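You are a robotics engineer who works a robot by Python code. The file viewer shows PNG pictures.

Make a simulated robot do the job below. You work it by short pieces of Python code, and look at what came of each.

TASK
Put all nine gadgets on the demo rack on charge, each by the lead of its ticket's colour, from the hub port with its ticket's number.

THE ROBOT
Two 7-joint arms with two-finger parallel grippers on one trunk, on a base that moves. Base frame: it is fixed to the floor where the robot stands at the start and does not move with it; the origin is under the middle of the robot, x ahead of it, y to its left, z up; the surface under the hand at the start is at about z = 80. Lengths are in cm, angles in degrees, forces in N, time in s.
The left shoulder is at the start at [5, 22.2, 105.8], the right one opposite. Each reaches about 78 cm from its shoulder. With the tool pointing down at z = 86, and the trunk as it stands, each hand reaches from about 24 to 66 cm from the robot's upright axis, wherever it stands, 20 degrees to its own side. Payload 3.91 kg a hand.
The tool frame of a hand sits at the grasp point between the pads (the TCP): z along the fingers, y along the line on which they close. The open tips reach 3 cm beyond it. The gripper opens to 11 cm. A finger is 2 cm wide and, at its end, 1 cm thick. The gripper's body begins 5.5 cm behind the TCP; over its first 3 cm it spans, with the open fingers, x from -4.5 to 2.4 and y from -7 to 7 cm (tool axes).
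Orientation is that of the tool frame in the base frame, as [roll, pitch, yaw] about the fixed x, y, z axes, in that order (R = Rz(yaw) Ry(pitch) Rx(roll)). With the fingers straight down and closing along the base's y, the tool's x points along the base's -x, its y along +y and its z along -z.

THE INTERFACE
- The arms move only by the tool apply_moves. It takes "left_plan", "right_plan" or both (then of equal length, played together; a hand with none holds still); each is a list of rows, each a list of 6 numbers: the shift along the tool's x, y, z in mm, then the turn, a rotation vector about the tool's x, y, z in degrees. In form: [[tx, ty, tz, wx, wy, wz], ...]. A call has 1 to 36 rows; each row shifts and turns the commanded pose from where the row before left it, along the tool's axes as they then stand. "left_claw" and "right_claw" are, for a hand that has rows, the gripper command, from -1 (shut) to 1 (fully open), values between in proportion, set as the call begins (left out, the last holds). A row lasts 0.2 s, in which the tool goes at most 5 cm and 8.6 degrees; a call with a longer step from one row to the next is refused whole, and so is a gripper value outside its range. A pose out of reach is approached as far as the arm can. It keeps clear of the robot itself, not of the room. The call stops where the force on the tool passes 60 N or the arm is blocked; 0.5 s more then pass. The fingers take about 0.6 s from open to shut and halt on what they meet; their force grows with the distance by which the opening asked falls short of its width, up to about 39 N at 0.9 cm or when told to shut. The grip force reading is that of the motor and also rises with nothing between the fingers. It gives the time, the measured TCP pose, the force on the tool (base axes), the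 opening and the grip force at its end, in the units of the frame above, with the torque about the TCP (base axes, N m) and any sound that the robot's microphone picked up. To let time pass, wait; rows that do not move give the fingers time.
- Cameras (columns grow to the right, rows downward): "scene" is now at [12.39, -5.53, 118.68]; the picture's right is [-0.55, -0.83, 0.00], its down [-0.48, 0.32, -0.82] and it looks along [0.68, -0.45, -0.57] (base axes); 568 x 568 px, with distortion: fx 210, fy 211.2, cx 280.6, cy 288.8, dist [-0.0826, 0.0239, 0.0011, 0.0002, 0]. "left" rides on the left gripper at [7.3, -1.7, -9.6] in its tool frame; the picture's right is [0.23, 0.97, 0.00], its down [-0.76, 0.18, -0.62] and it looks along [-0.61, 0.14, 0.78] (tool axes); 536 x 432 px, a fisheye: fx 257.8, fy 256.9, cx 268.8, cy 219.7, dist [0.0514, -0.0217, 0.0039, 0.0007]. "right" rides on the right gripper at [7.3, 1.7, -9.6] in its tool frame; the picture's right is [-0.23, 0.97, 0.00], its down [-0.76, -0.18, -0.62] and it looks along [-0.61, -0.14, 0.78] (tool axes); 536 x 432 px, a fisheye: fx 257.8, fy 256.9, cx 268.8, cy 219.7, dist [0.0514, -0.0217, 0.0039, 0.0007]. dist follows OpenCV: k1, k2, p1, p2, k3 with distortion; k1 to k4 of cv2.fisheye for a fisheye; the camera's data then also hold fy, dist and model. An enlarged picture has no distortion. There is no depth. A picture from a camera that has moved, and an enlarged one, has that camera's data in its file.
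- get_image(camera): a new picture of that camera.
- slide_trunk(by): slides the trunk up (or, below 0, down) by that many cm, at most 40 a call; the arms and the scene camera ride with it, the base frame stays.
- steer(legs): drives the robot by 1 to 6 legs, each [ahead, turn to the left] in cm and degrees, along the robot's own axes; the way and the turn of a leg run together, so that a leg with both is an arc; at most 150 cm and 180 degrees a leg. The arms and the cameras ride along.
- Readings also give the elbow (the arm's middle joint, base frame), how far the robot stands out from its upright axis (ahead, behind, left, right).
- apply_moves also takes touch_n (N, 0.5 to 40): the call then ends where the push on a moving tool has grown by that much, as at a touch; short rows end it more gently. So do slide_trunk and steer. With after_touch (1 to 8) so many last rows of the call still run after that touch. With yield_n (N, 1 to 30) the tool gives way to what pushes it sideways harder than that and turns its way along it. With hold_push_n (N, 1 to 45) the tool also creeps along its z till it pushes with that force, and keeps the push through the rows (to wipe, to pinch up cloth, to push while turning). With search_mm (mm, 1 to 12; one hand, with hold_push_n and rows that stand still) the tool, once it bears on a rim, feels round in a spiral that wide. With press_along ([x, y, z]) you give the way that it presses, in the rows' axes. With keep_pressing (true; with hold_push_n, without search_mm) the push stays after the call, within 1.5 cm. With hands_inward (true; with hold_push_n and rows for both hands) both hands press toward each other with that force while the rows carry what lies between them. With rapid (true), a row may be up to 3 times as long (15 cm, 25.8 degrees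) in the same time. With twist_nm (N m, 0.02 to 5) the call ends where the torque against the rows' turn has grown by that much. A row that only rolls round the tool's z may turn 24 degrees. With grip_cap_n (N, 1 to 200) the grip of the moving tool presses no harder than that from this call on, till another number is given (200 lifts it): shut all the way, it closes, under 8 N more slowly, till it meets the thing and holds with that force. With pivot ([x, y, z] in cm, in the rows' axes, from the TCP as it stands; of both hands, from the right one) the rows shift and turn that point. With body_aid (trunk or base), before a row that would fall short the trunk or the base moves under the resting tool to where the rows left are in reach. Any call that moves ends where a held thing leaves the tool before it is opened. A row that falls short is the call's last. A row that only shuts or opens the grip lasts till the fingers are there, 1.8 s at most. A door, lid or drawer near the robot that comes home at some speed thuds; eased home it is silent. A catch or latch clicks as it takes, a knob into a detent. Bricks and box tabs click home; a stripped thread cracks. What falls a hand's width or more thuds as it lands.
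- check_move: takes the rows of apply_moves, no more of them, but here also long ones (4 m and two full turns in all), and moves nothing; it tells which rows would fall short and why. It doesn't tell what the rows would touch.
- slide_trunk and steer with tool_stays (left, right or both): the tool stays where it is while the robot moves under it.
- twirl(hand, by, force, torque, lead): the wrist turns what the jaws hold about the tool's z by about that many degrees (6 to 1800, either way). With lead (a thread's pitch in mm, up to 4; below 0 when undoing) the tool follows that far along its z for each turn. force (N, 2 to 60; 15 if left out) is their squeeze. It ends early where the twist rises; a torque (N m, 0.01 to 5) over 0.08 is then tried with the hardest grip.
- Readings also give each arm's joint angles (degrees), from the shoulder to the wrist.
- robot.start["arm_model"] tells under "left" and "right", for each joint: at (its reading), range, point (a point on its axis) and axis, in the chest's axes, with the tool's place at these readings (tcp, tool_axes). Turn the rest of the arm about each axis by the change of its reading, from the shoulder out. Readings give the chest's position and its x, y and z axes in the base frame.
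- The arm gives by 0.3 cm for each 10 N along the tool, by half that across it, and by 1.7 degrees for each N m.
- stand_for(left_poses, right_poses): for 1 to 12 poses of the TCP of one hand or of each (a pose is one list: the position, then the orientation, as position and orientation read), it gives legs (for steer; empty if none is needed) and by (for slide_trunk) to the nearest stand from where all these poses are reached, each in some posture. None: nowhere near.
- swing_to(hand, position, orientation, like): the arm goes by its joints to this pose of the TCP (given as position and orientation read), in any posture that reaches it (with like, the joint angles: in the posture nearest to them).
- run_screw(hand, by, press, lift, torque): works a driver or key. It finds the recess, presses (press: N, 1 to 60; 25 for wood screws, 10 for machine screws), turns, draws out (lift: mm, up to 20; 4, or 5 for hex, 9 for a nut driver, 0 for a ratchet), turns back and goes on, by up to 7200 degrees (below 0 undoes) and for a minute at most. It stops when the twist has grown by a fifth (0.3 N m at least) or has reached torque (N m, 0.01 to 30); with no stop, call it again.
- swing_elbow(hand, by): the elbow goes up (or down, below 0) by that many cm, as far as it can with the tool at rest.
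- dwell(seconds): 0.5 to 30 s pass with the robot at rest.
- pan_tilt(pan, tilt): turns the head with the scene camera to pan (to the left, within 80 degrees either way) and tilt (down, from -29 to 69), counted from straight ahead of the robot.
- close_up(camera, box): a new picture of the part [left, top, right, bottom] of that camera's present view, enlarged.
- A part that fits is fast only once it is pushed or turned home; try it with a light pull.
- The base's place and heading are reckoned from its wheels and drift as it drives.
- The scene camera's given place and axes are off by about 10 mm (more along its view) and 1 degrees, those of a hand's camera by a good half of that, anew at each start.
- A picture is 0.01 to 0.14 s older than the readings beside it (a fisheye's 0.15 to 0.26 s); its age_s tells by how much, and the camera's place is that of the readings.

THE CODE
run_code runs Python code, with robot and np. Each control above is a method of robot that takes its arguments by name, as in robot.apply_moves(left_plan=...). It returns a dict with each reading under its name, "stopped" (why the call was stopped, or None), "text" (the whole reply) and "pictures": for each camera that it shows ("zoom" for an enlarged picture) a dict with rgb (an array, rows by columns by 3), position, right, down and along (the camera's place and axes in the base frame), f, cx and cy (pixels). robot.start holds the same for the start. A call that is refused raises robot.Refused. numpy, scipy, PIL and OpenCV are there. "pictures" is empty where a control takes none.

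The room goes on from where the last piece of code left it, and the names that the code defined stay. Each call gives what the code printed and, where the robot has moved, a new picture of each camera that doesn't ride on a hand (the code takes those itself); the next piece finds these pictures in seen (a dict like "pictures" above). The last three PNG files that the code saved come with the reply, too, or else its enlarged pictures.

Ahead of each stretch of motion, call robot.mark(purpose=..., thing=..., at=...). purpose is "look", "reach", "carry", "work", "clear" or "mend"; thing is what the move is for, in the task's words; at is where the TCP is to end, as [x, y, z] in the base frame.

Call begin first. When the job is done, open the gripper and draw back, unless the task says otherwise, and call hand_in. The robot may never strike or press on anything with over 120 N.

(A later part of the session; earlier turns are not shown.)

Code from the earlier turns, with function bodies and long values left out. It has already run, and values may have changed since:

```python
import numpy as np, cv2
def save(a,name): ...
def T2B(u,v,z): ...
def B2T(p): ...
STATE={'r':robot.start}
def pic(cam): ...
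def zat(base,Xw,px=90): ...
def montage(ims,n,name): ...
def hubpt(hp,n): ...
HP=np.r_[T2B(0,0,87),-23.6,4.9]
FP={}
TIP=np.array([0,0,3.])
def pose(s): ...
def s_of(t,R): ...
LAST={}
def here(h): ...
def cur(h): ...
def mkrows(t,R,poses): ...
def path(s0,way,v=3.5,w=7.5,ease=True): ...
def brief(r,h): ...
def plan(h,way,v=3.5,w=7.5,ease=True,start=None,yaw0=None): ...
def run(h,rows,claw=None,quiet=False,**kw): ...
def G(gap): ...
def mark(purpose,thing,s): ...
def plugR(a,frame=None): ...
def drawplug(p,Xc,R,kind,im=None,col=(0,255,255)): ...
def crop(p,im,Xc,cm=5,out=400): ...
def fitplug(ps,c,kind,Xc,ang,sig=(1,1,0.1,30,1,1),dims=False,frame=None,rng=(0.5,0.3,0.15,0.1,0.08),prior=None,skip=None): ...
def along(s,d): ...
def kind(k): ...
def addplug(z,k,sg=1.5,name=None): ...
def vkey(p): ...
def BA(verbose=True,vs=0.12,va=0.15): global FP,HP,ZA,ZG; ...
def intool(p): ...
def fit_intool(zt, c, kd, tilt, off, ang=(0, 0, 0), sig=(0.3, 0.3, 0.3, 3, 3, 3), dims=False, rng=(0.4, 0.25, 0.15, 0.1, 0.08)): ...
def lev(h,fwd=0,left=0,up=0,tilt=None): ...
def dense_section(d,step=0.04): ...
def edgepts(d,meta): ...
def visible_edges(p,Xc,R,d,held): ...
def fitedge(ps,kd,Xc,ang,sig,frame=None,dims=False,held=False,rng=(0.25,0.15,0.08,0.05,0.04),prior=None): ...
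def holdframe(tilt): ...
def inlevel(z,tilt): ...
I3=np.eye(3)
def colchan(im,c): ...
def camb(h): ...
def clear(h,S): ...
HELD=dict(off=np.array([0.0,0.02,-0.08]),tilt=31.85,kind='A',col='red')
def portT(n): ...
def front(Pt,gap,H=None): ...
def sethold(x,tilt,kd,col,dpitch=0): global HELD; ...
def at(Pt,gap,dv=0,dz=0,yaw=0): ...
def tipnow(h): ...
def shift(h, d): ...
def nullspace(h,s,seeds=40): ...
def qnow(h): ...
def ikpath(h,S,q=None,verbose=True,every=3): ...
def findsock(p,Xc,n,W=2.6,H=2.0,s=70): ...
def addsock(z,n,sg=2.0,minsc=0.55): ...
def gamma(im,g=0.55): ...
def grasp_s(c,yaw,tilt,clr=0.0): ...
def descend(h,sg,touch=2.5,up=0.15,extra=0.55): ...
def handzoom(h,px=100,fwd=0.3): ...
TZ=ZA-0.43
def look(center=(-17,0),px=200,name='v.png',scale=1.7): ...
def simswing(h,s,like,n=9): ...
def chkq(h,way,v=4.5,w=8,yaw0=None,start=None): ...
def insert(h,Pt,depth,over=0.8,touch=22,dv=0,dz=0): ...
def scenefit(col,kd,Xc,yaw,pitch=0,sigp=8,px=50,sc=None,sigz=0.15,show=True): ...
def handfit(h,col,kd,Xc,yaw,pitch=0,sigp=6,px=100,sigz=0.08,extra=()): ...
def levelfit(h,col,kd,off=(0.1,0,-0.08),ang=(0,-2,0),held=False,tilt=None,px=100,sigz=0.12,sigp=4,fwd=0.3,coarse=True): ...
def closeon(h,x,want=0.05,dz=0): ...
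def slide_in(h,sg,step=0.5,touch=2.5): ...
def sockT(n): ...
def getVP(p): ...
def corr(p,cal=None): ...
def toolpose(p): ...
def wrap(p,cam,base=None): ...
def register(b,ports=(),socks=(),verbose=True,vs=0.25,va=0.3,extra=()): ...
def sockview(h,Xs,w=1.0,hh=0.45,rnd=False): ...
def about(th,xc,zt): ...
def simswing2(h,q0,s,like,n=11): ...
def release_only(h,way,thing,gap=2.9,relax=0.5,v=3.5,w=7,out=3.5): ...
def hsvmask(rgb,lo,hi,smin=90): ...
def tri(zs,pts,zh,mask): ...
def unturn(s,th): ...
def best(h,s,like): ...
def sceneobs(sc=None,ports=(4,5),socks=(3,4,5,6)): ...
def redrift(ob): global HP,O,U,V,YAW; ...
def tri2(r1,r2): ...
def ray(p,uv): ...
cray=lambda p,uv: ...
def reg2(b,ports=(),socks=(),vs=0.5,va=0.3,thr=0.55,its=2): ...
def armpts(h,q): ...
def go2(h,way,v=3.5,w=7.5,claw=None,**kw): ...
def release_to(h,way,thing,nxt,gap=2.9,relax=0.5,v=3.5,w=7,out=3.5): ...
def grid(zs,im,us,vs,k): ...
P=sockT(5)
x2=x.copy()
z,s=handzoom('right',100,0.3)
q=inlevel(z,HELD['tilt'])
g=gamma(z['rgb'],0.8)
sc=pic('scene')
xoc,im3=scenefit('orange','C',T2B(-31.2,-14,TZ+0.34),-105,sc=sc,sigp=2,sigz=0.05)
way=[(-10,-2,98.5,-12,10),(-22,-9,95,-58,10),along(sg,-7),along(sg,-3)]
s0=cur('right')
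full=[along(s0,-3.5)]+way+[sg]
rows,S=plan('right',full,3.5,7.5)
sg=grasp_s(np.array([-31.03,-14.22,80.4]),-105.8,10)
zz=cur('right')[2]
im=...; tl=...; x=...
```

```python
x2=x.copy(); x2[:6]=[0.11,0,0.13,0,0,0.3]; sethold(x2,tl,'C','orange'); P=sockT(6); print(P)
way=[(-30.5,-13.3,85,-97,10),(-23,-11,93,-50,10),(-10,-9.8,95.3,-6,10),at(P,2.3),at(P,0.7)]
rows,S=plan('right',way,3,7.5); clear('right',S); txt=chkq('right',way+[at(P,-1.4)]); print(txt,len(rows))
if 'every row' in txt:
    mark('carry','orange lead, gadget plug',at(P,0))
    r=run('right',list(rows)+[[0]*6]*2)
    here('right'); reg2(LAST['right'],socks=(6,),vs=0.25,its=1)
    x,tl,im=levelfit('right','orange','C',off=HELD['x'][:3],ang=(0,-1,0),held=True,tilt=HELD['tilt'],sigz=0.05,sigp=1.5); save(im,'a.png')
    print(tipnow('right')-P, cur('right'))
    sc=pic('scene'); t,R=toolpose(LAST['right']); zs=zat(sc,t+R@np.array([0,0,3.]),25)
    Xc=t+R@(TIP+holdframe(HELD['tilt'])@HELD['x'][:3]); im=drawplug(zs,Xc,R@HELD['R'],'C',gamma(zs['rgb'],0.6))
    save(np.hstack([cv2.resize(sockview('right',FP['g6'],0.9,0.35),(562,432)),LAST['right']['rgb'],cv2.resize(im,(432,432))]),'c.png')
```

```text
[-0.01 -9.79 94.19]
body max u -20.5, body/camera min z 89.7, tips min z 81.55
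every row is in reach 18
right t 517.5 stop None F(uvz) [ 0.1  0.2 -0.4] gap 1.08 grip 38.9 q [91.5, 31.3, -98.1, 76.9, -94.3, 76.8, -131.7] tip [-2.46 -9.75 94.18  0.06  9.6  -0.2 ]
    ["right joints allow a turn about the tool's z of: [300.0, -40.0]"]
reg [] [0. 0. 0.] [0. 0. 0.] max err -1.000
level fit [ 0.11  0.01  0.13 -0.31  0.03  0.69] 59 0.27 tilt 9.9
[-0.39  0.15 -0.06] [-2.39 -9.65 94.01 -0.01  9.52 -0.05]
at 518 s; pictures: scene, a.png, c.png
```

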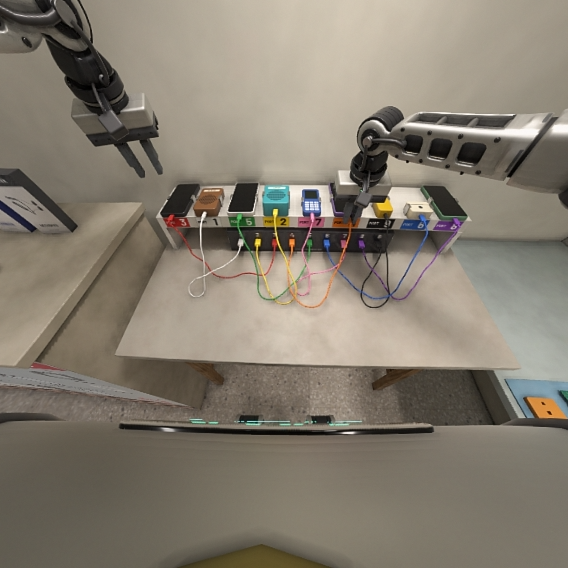

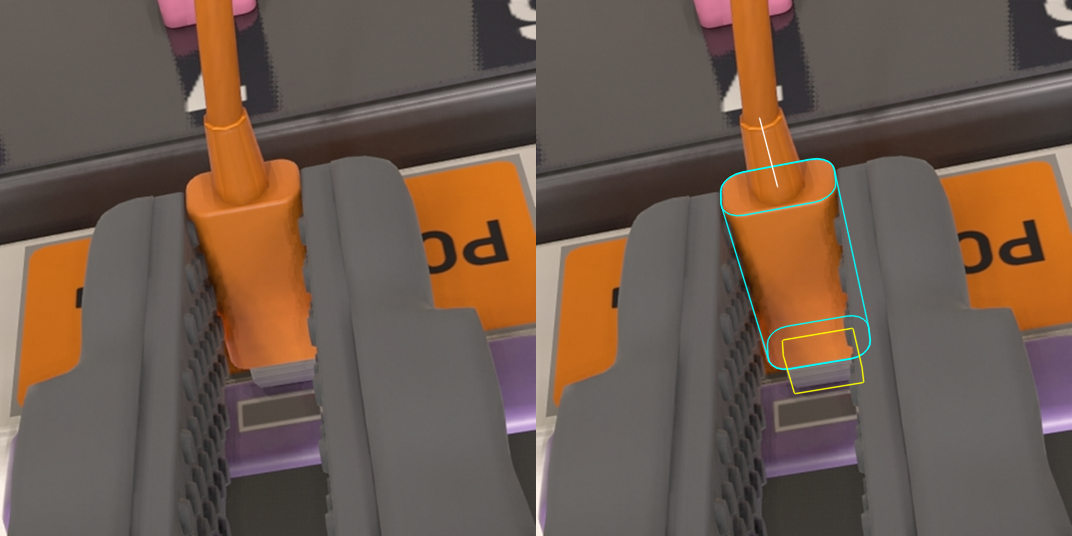

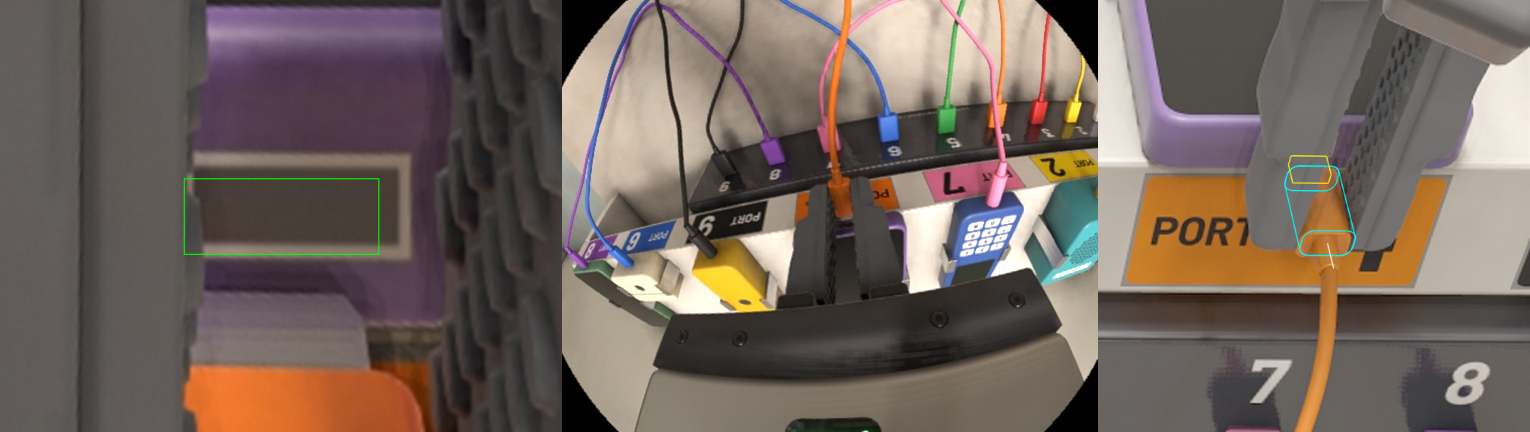

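```python
x2=x.copy(); x2[:6]=[0.09,0.0,0.14,-0.1,0,0.4]; sethold(x2,tl,'C','orange'); mark('work','orange lead, gadget plug',at(P,-0.68))
r=insert('right',P,0.68,over=0.7,touch=20,dv=-0.065,dz=0.04)
here('right'); x,tl,im=levelfit('right','orange','C',off=HELD['x'][:3],ang=(0,-1,0),held=True,tilt=HELD['tilt']); save(im,'a.png')
```

```text
right t 519.9 stop None F(uvz) [-12.2  -1.5   4.5] gap 1.08 grip 38.8 q [91.2, 29.0, -98.0, 71.7, -93.7, 77.3, -134.6] tip [-1.38 -9.83 94.13 -0.02  9.3  -0.69]
    ["right joints allow a turn about the tool's z of: [310.0, -30.0]", 'heard: snap']
   torque [0.07, 0.29, -0.03] tip-port (unregistered) [ 0.86  0.07 -0.03]
level fit [ 0.06  0.01  0.18 -0.25 -0.37  0.67] 59 0.43 tilt 9.9
at 520 s; pictures: scene, a.png
```

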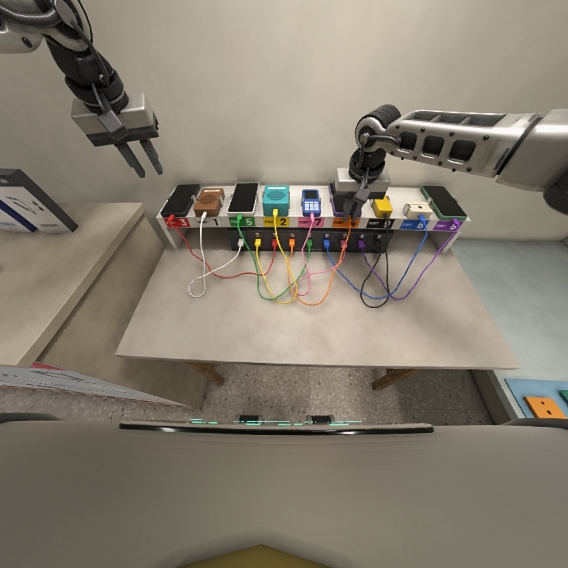

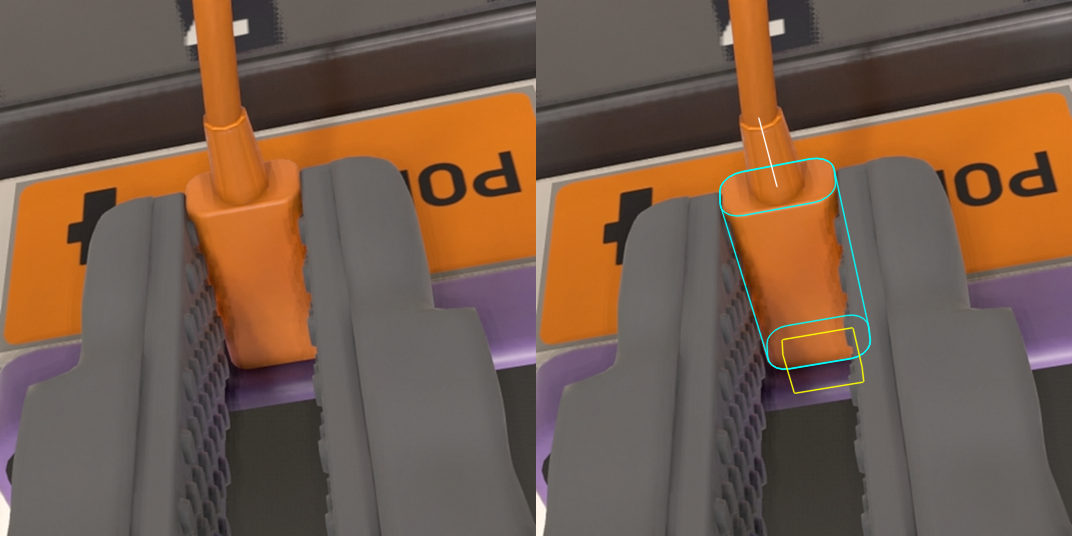

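```python
way=[(-10,-13,100,-5,12),(-20,-27,101,-15,15)]; wl=[(-20,36,104,20,15)]
s0=cur('right'); mark('clear','orange lead, gadget plug',way[-1])
S=path(s0,[along(s0,-3.5)]+way,3.5,7); ikpath('right',S); print(cur('left'))
run('right',[shift('right',[-0.25,0,0.04])]*2,quiet=True)
t,R=here('right'); s0=s_of(t,R); S=path(s0,[along(s0,-3.5)]+way,3.5,7); clear('right',S)
rr=[[0]*6]+mkrows(t,R,[pose(s) for s in S])
tl_,Rl=here('left'); Sl=path(s_of(tl_,Rl),wl,2.5,7); ikpath('left',Sl); rl=mkrows(tl_,Rl,[pose(s) for s in Sl])
n=max(len(rr),len(rl)); rr=rr+[[0]*6]*(n-len(rr)); rl=[[0]*6]*(n-len(rl))+rl
f=lambda R_:[[float(a) for a in r_] for r_ in R_]
txt=robot.check_move(right_plan=f(rr),left_plan=f(rl))['text']; print(txt)
if 'every row' in txt:
    r=robot.apply_moves(right_plan=f(rr),left_plan=f(rl),right_claw=G(3.2)); STATE['r']=r; brief(r,'right'); brief(r,'left'); print(r['stopped'])
    sc=pic('scene'); z=zat(sc,T2B(-8,0,86),370); save(cv2.resize(z['rgb'],None,fx=2,fy=2,interpolation=cv2.INTER_CUBIC),'v.png')
    ims=[gamma(zat(sc,FP[f'g{n}']+np.array([0,0,-0.5]),36)['rgb'],0.8) for n in range(1,10)]; montage([cv2.resize(i,(420,420)) for i in ims],3,'a.png')
    ims=[gamma(zat(sc,hubpt(HP,n),26)['rgb'],0.6) for n in range(1,10)]; montage([cv2.resize(i,(420,420)) for i in ims],3,'b.png')
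```

```text
[ -1. -10.  96.   0.   9.] [  93.   29.  -97.   72.  -93.   79. -135.] e0.0 elb [-27. -28. 120.] wr [ -5.  -9. 117.]
  [ -8. -12. 100.  -3.  11.] [  99.   42.  -98.   96.  -93.   82. -121.] e0.0 elb [-30. -34. 122.] wr [-12. -12. 121.]
  [-15. -18. 101.  -9.  14.] [ 101.   60.  -97.  117.  -96.   85. -112.] e0.0 elb [-37. -40. 122.] wr [-20. -17. 122.]
  [-19. -26. 101. -14.  15.] [  98.   78.  -91.  126.  -98.   88. -117.] e0.0 elb [-45. -45. 120.] wr [-25. -24. 122.]
  [-20. -27. 101. -15.  15.] [  96.   81.  -89.  126.  -98.   88. -118.] e0.0 elb [-47. -45. 119.] wr [-25. -26. 122.]
[ -4.13  36.28 108.21  16.92  15.3   -0.09]
body max u -99.0, body/camera min z 103.6, tips min z 95.50
  [ -5.  36. 108.  17.  15.] [ 112.   46. -104.   84.  -87.   85. -129.] e0.0 elb [-35.  49. 126.] wr [-11.  35. 129.]
  [-11.  36. 106.  18.  15.] [ 109.   56.  -98.  101.  -91.   88. -119.] e0.0 elb [-39.  52. 124.] wr [-16.  34. 128.]
  [-17.  36. 105.  19.  15.] [ 108.   65.  -96.  117.  -93.   90. -111.] e0.0 elb [-42.  55. 123.] wr [-23.  34. 126.]
  [-20.  36. 104.  20.  15.] [ 106.   69.  -94.  124.  -94.   91. -108.] e0.0 elb [-44.  56. 122.] wr [-25.  34. 125.]
every row is in reach
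right t 523.9 stop None F(uvz) [-0.8  0.3  0.8] gap 3.17 grip 0.0 q [101.1, 81.5, -93.9, 126.5, -97.9, 87.6, -118.6] tip [-20.13 -27.15 100.97 -14.76  15.2   -0.19]
    ["left joints allow a turn about the tool's z of: [60.0, -280.0]", "right joints allow a turn about the tool's z of: [290.0, -50.0]"]
left t 523.9 stop None F(uvz) [ 0.9 -0.5 -0.3] gap 2.76 grip 0.1 q [121.4, 67.6, -111.7, 123.3, -90.5, 85.4, -108.0] tip [-19.81  35.83 103.98  19.72  15.     0.1 ]
    ["left joints allow a turn about the tool's z of: [60.0, -280.0]", "right joints allow a turn about the tool's z of: [290.0, -50.0]"]
None
at 524 s; pictures: scene, v.png, a.png, b.png
```

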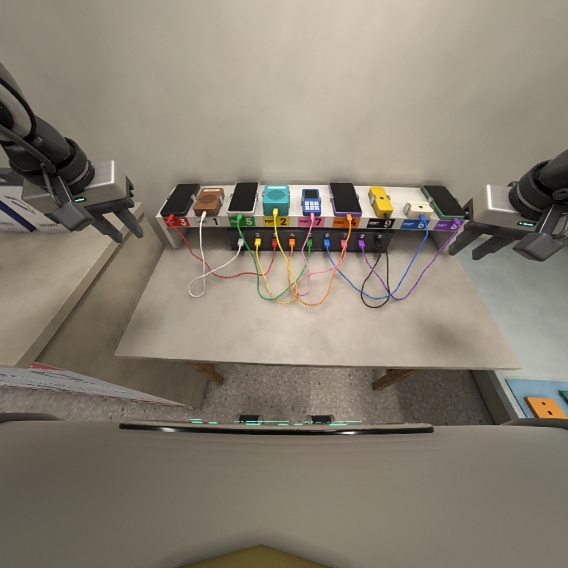

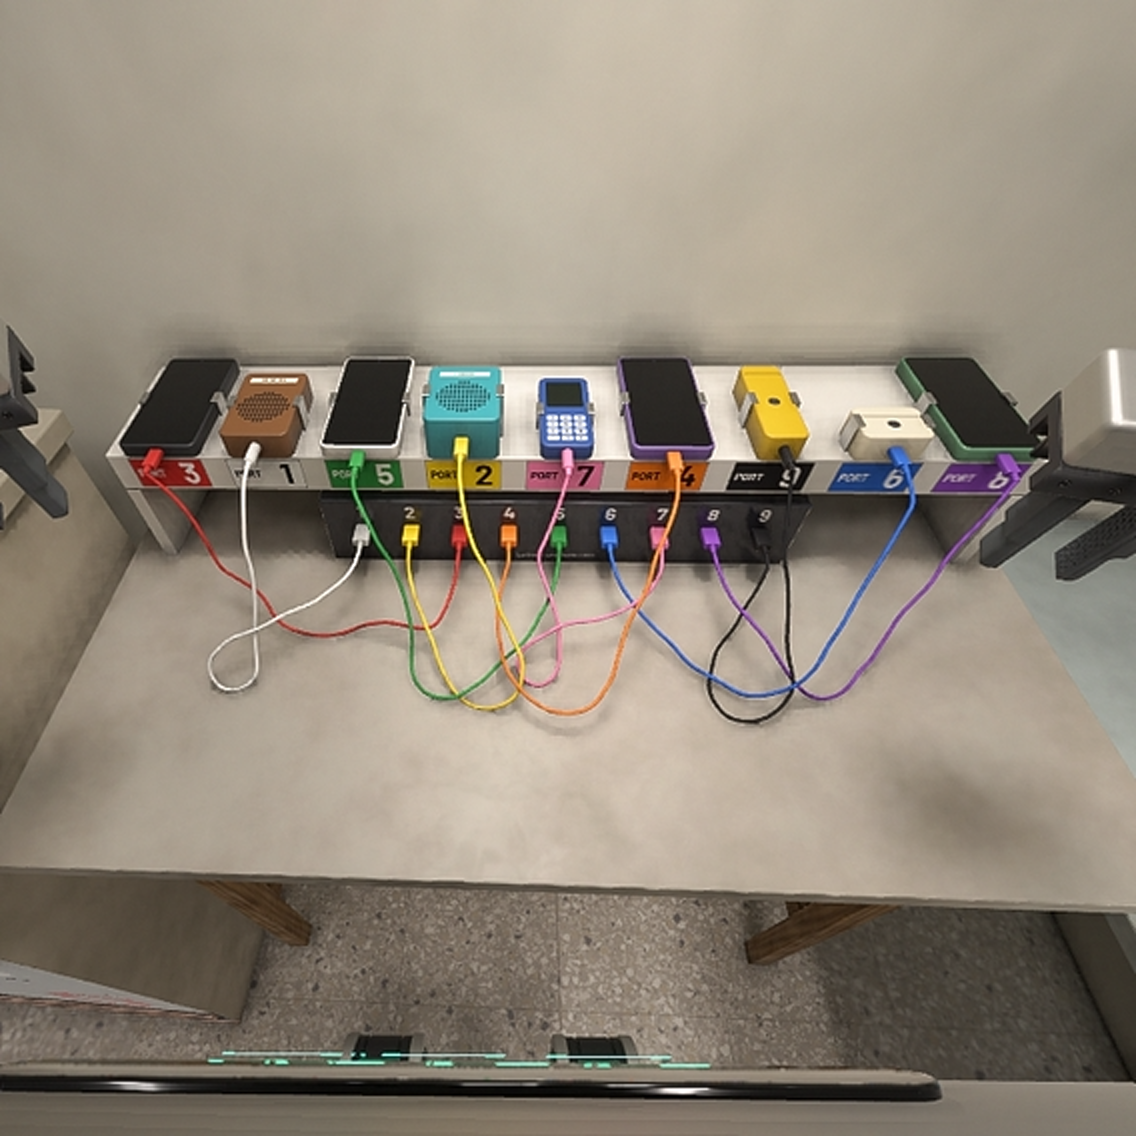

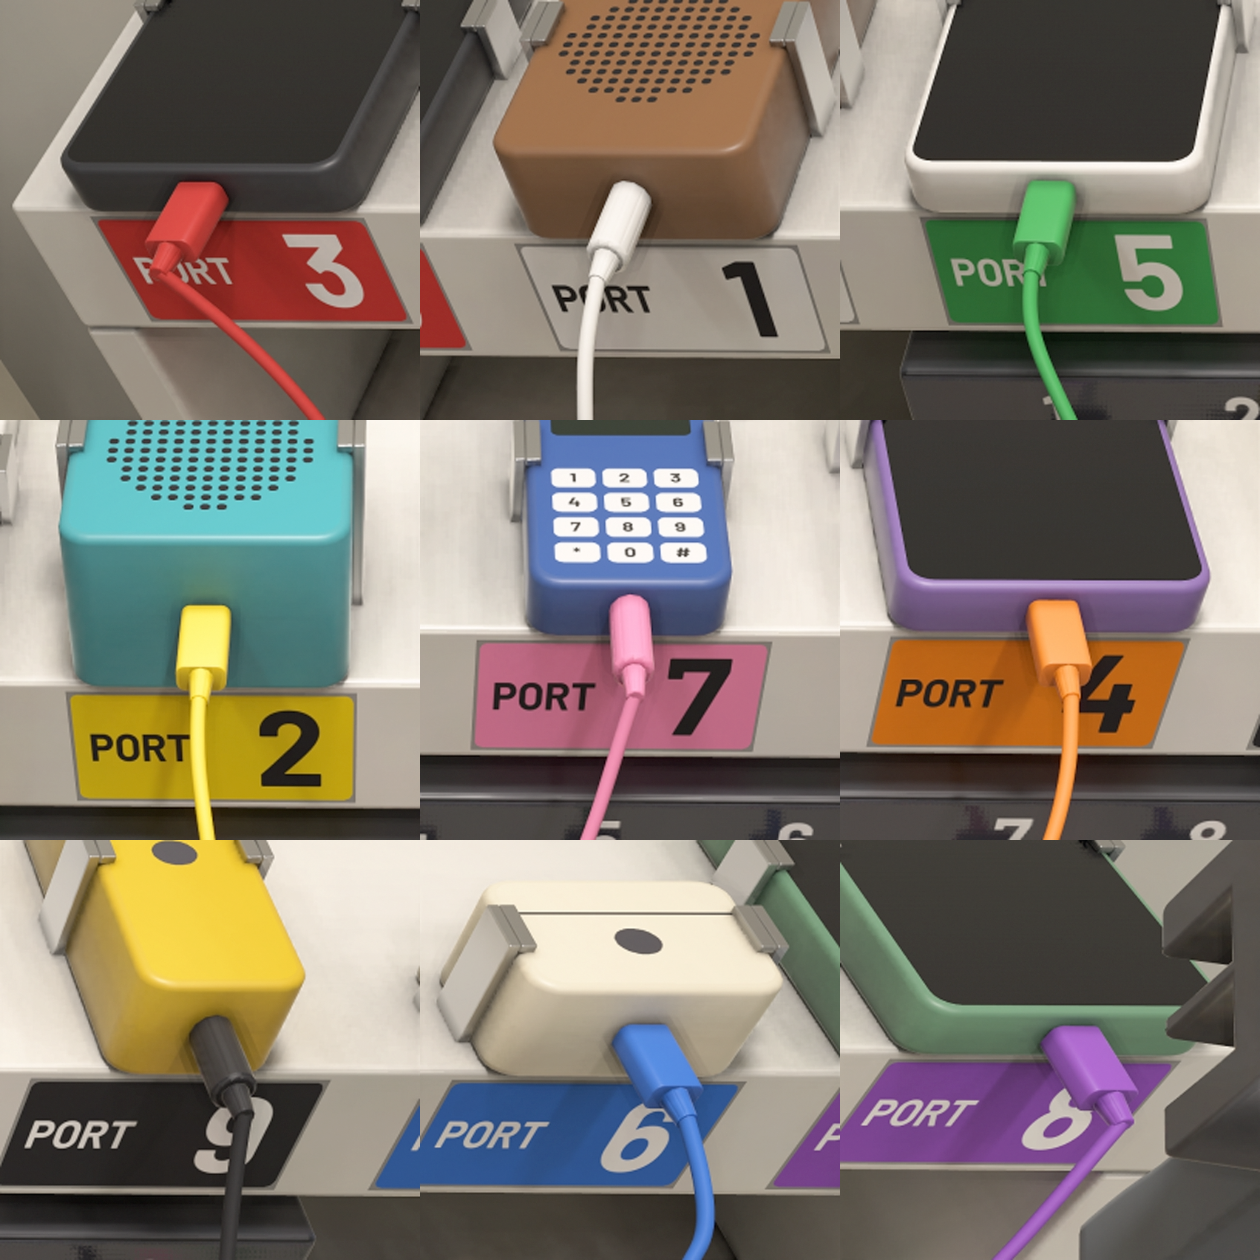

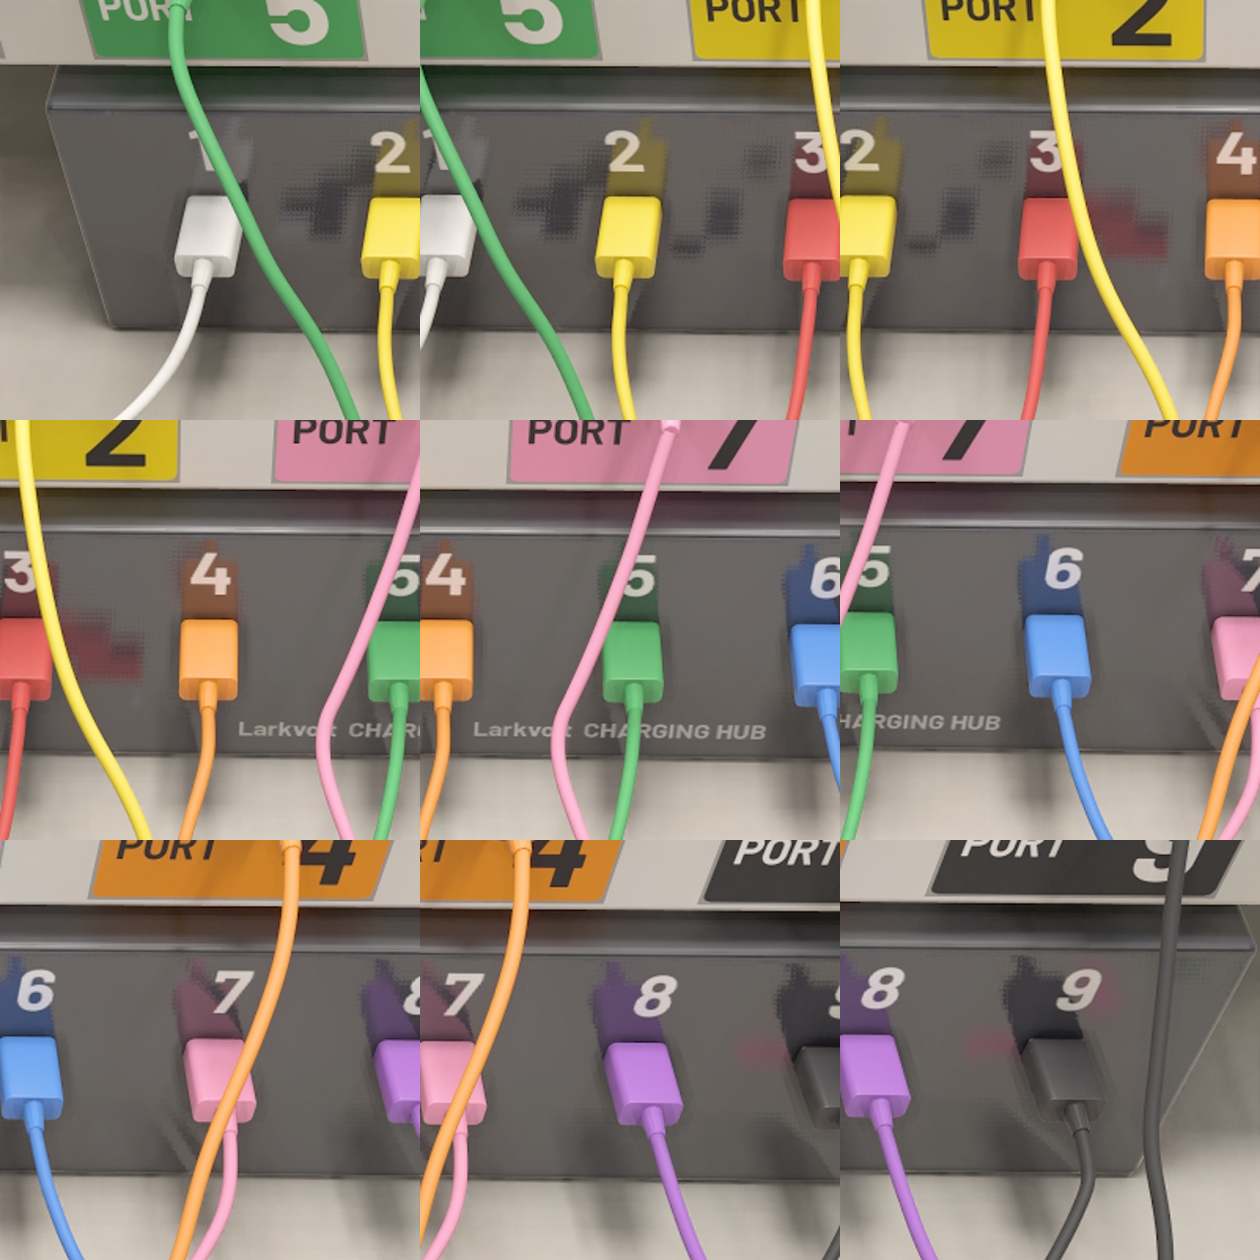

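```python
r=robot.apply_moves(right_plan=[[0.]*6],left_plan=[[0.]*6],right_claw=1,left_claw=1); print(r['left_finger_gap'],r['right_finger_gap'],r['stopped'],r['left_ft_force'],r['right_ft_force'])
```

```text
11.02 11.02 None [0.6, 0.2, 0.7] [0.2, 0.0, 0.4]
at 525 s; pictures: scene
```

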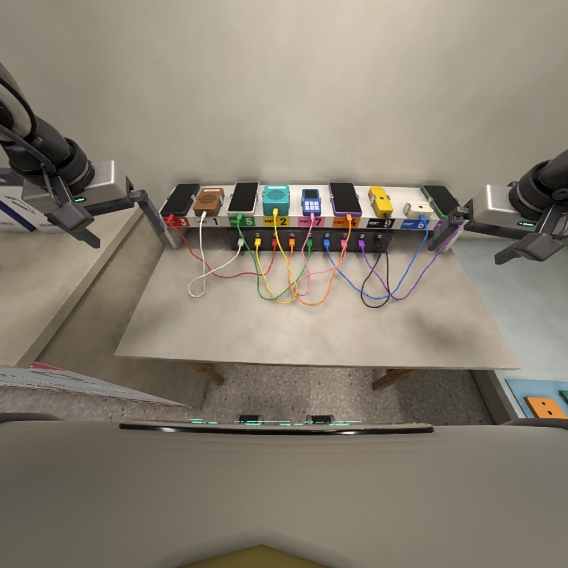

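Request:
hand_in()

```text
Handed in.
```

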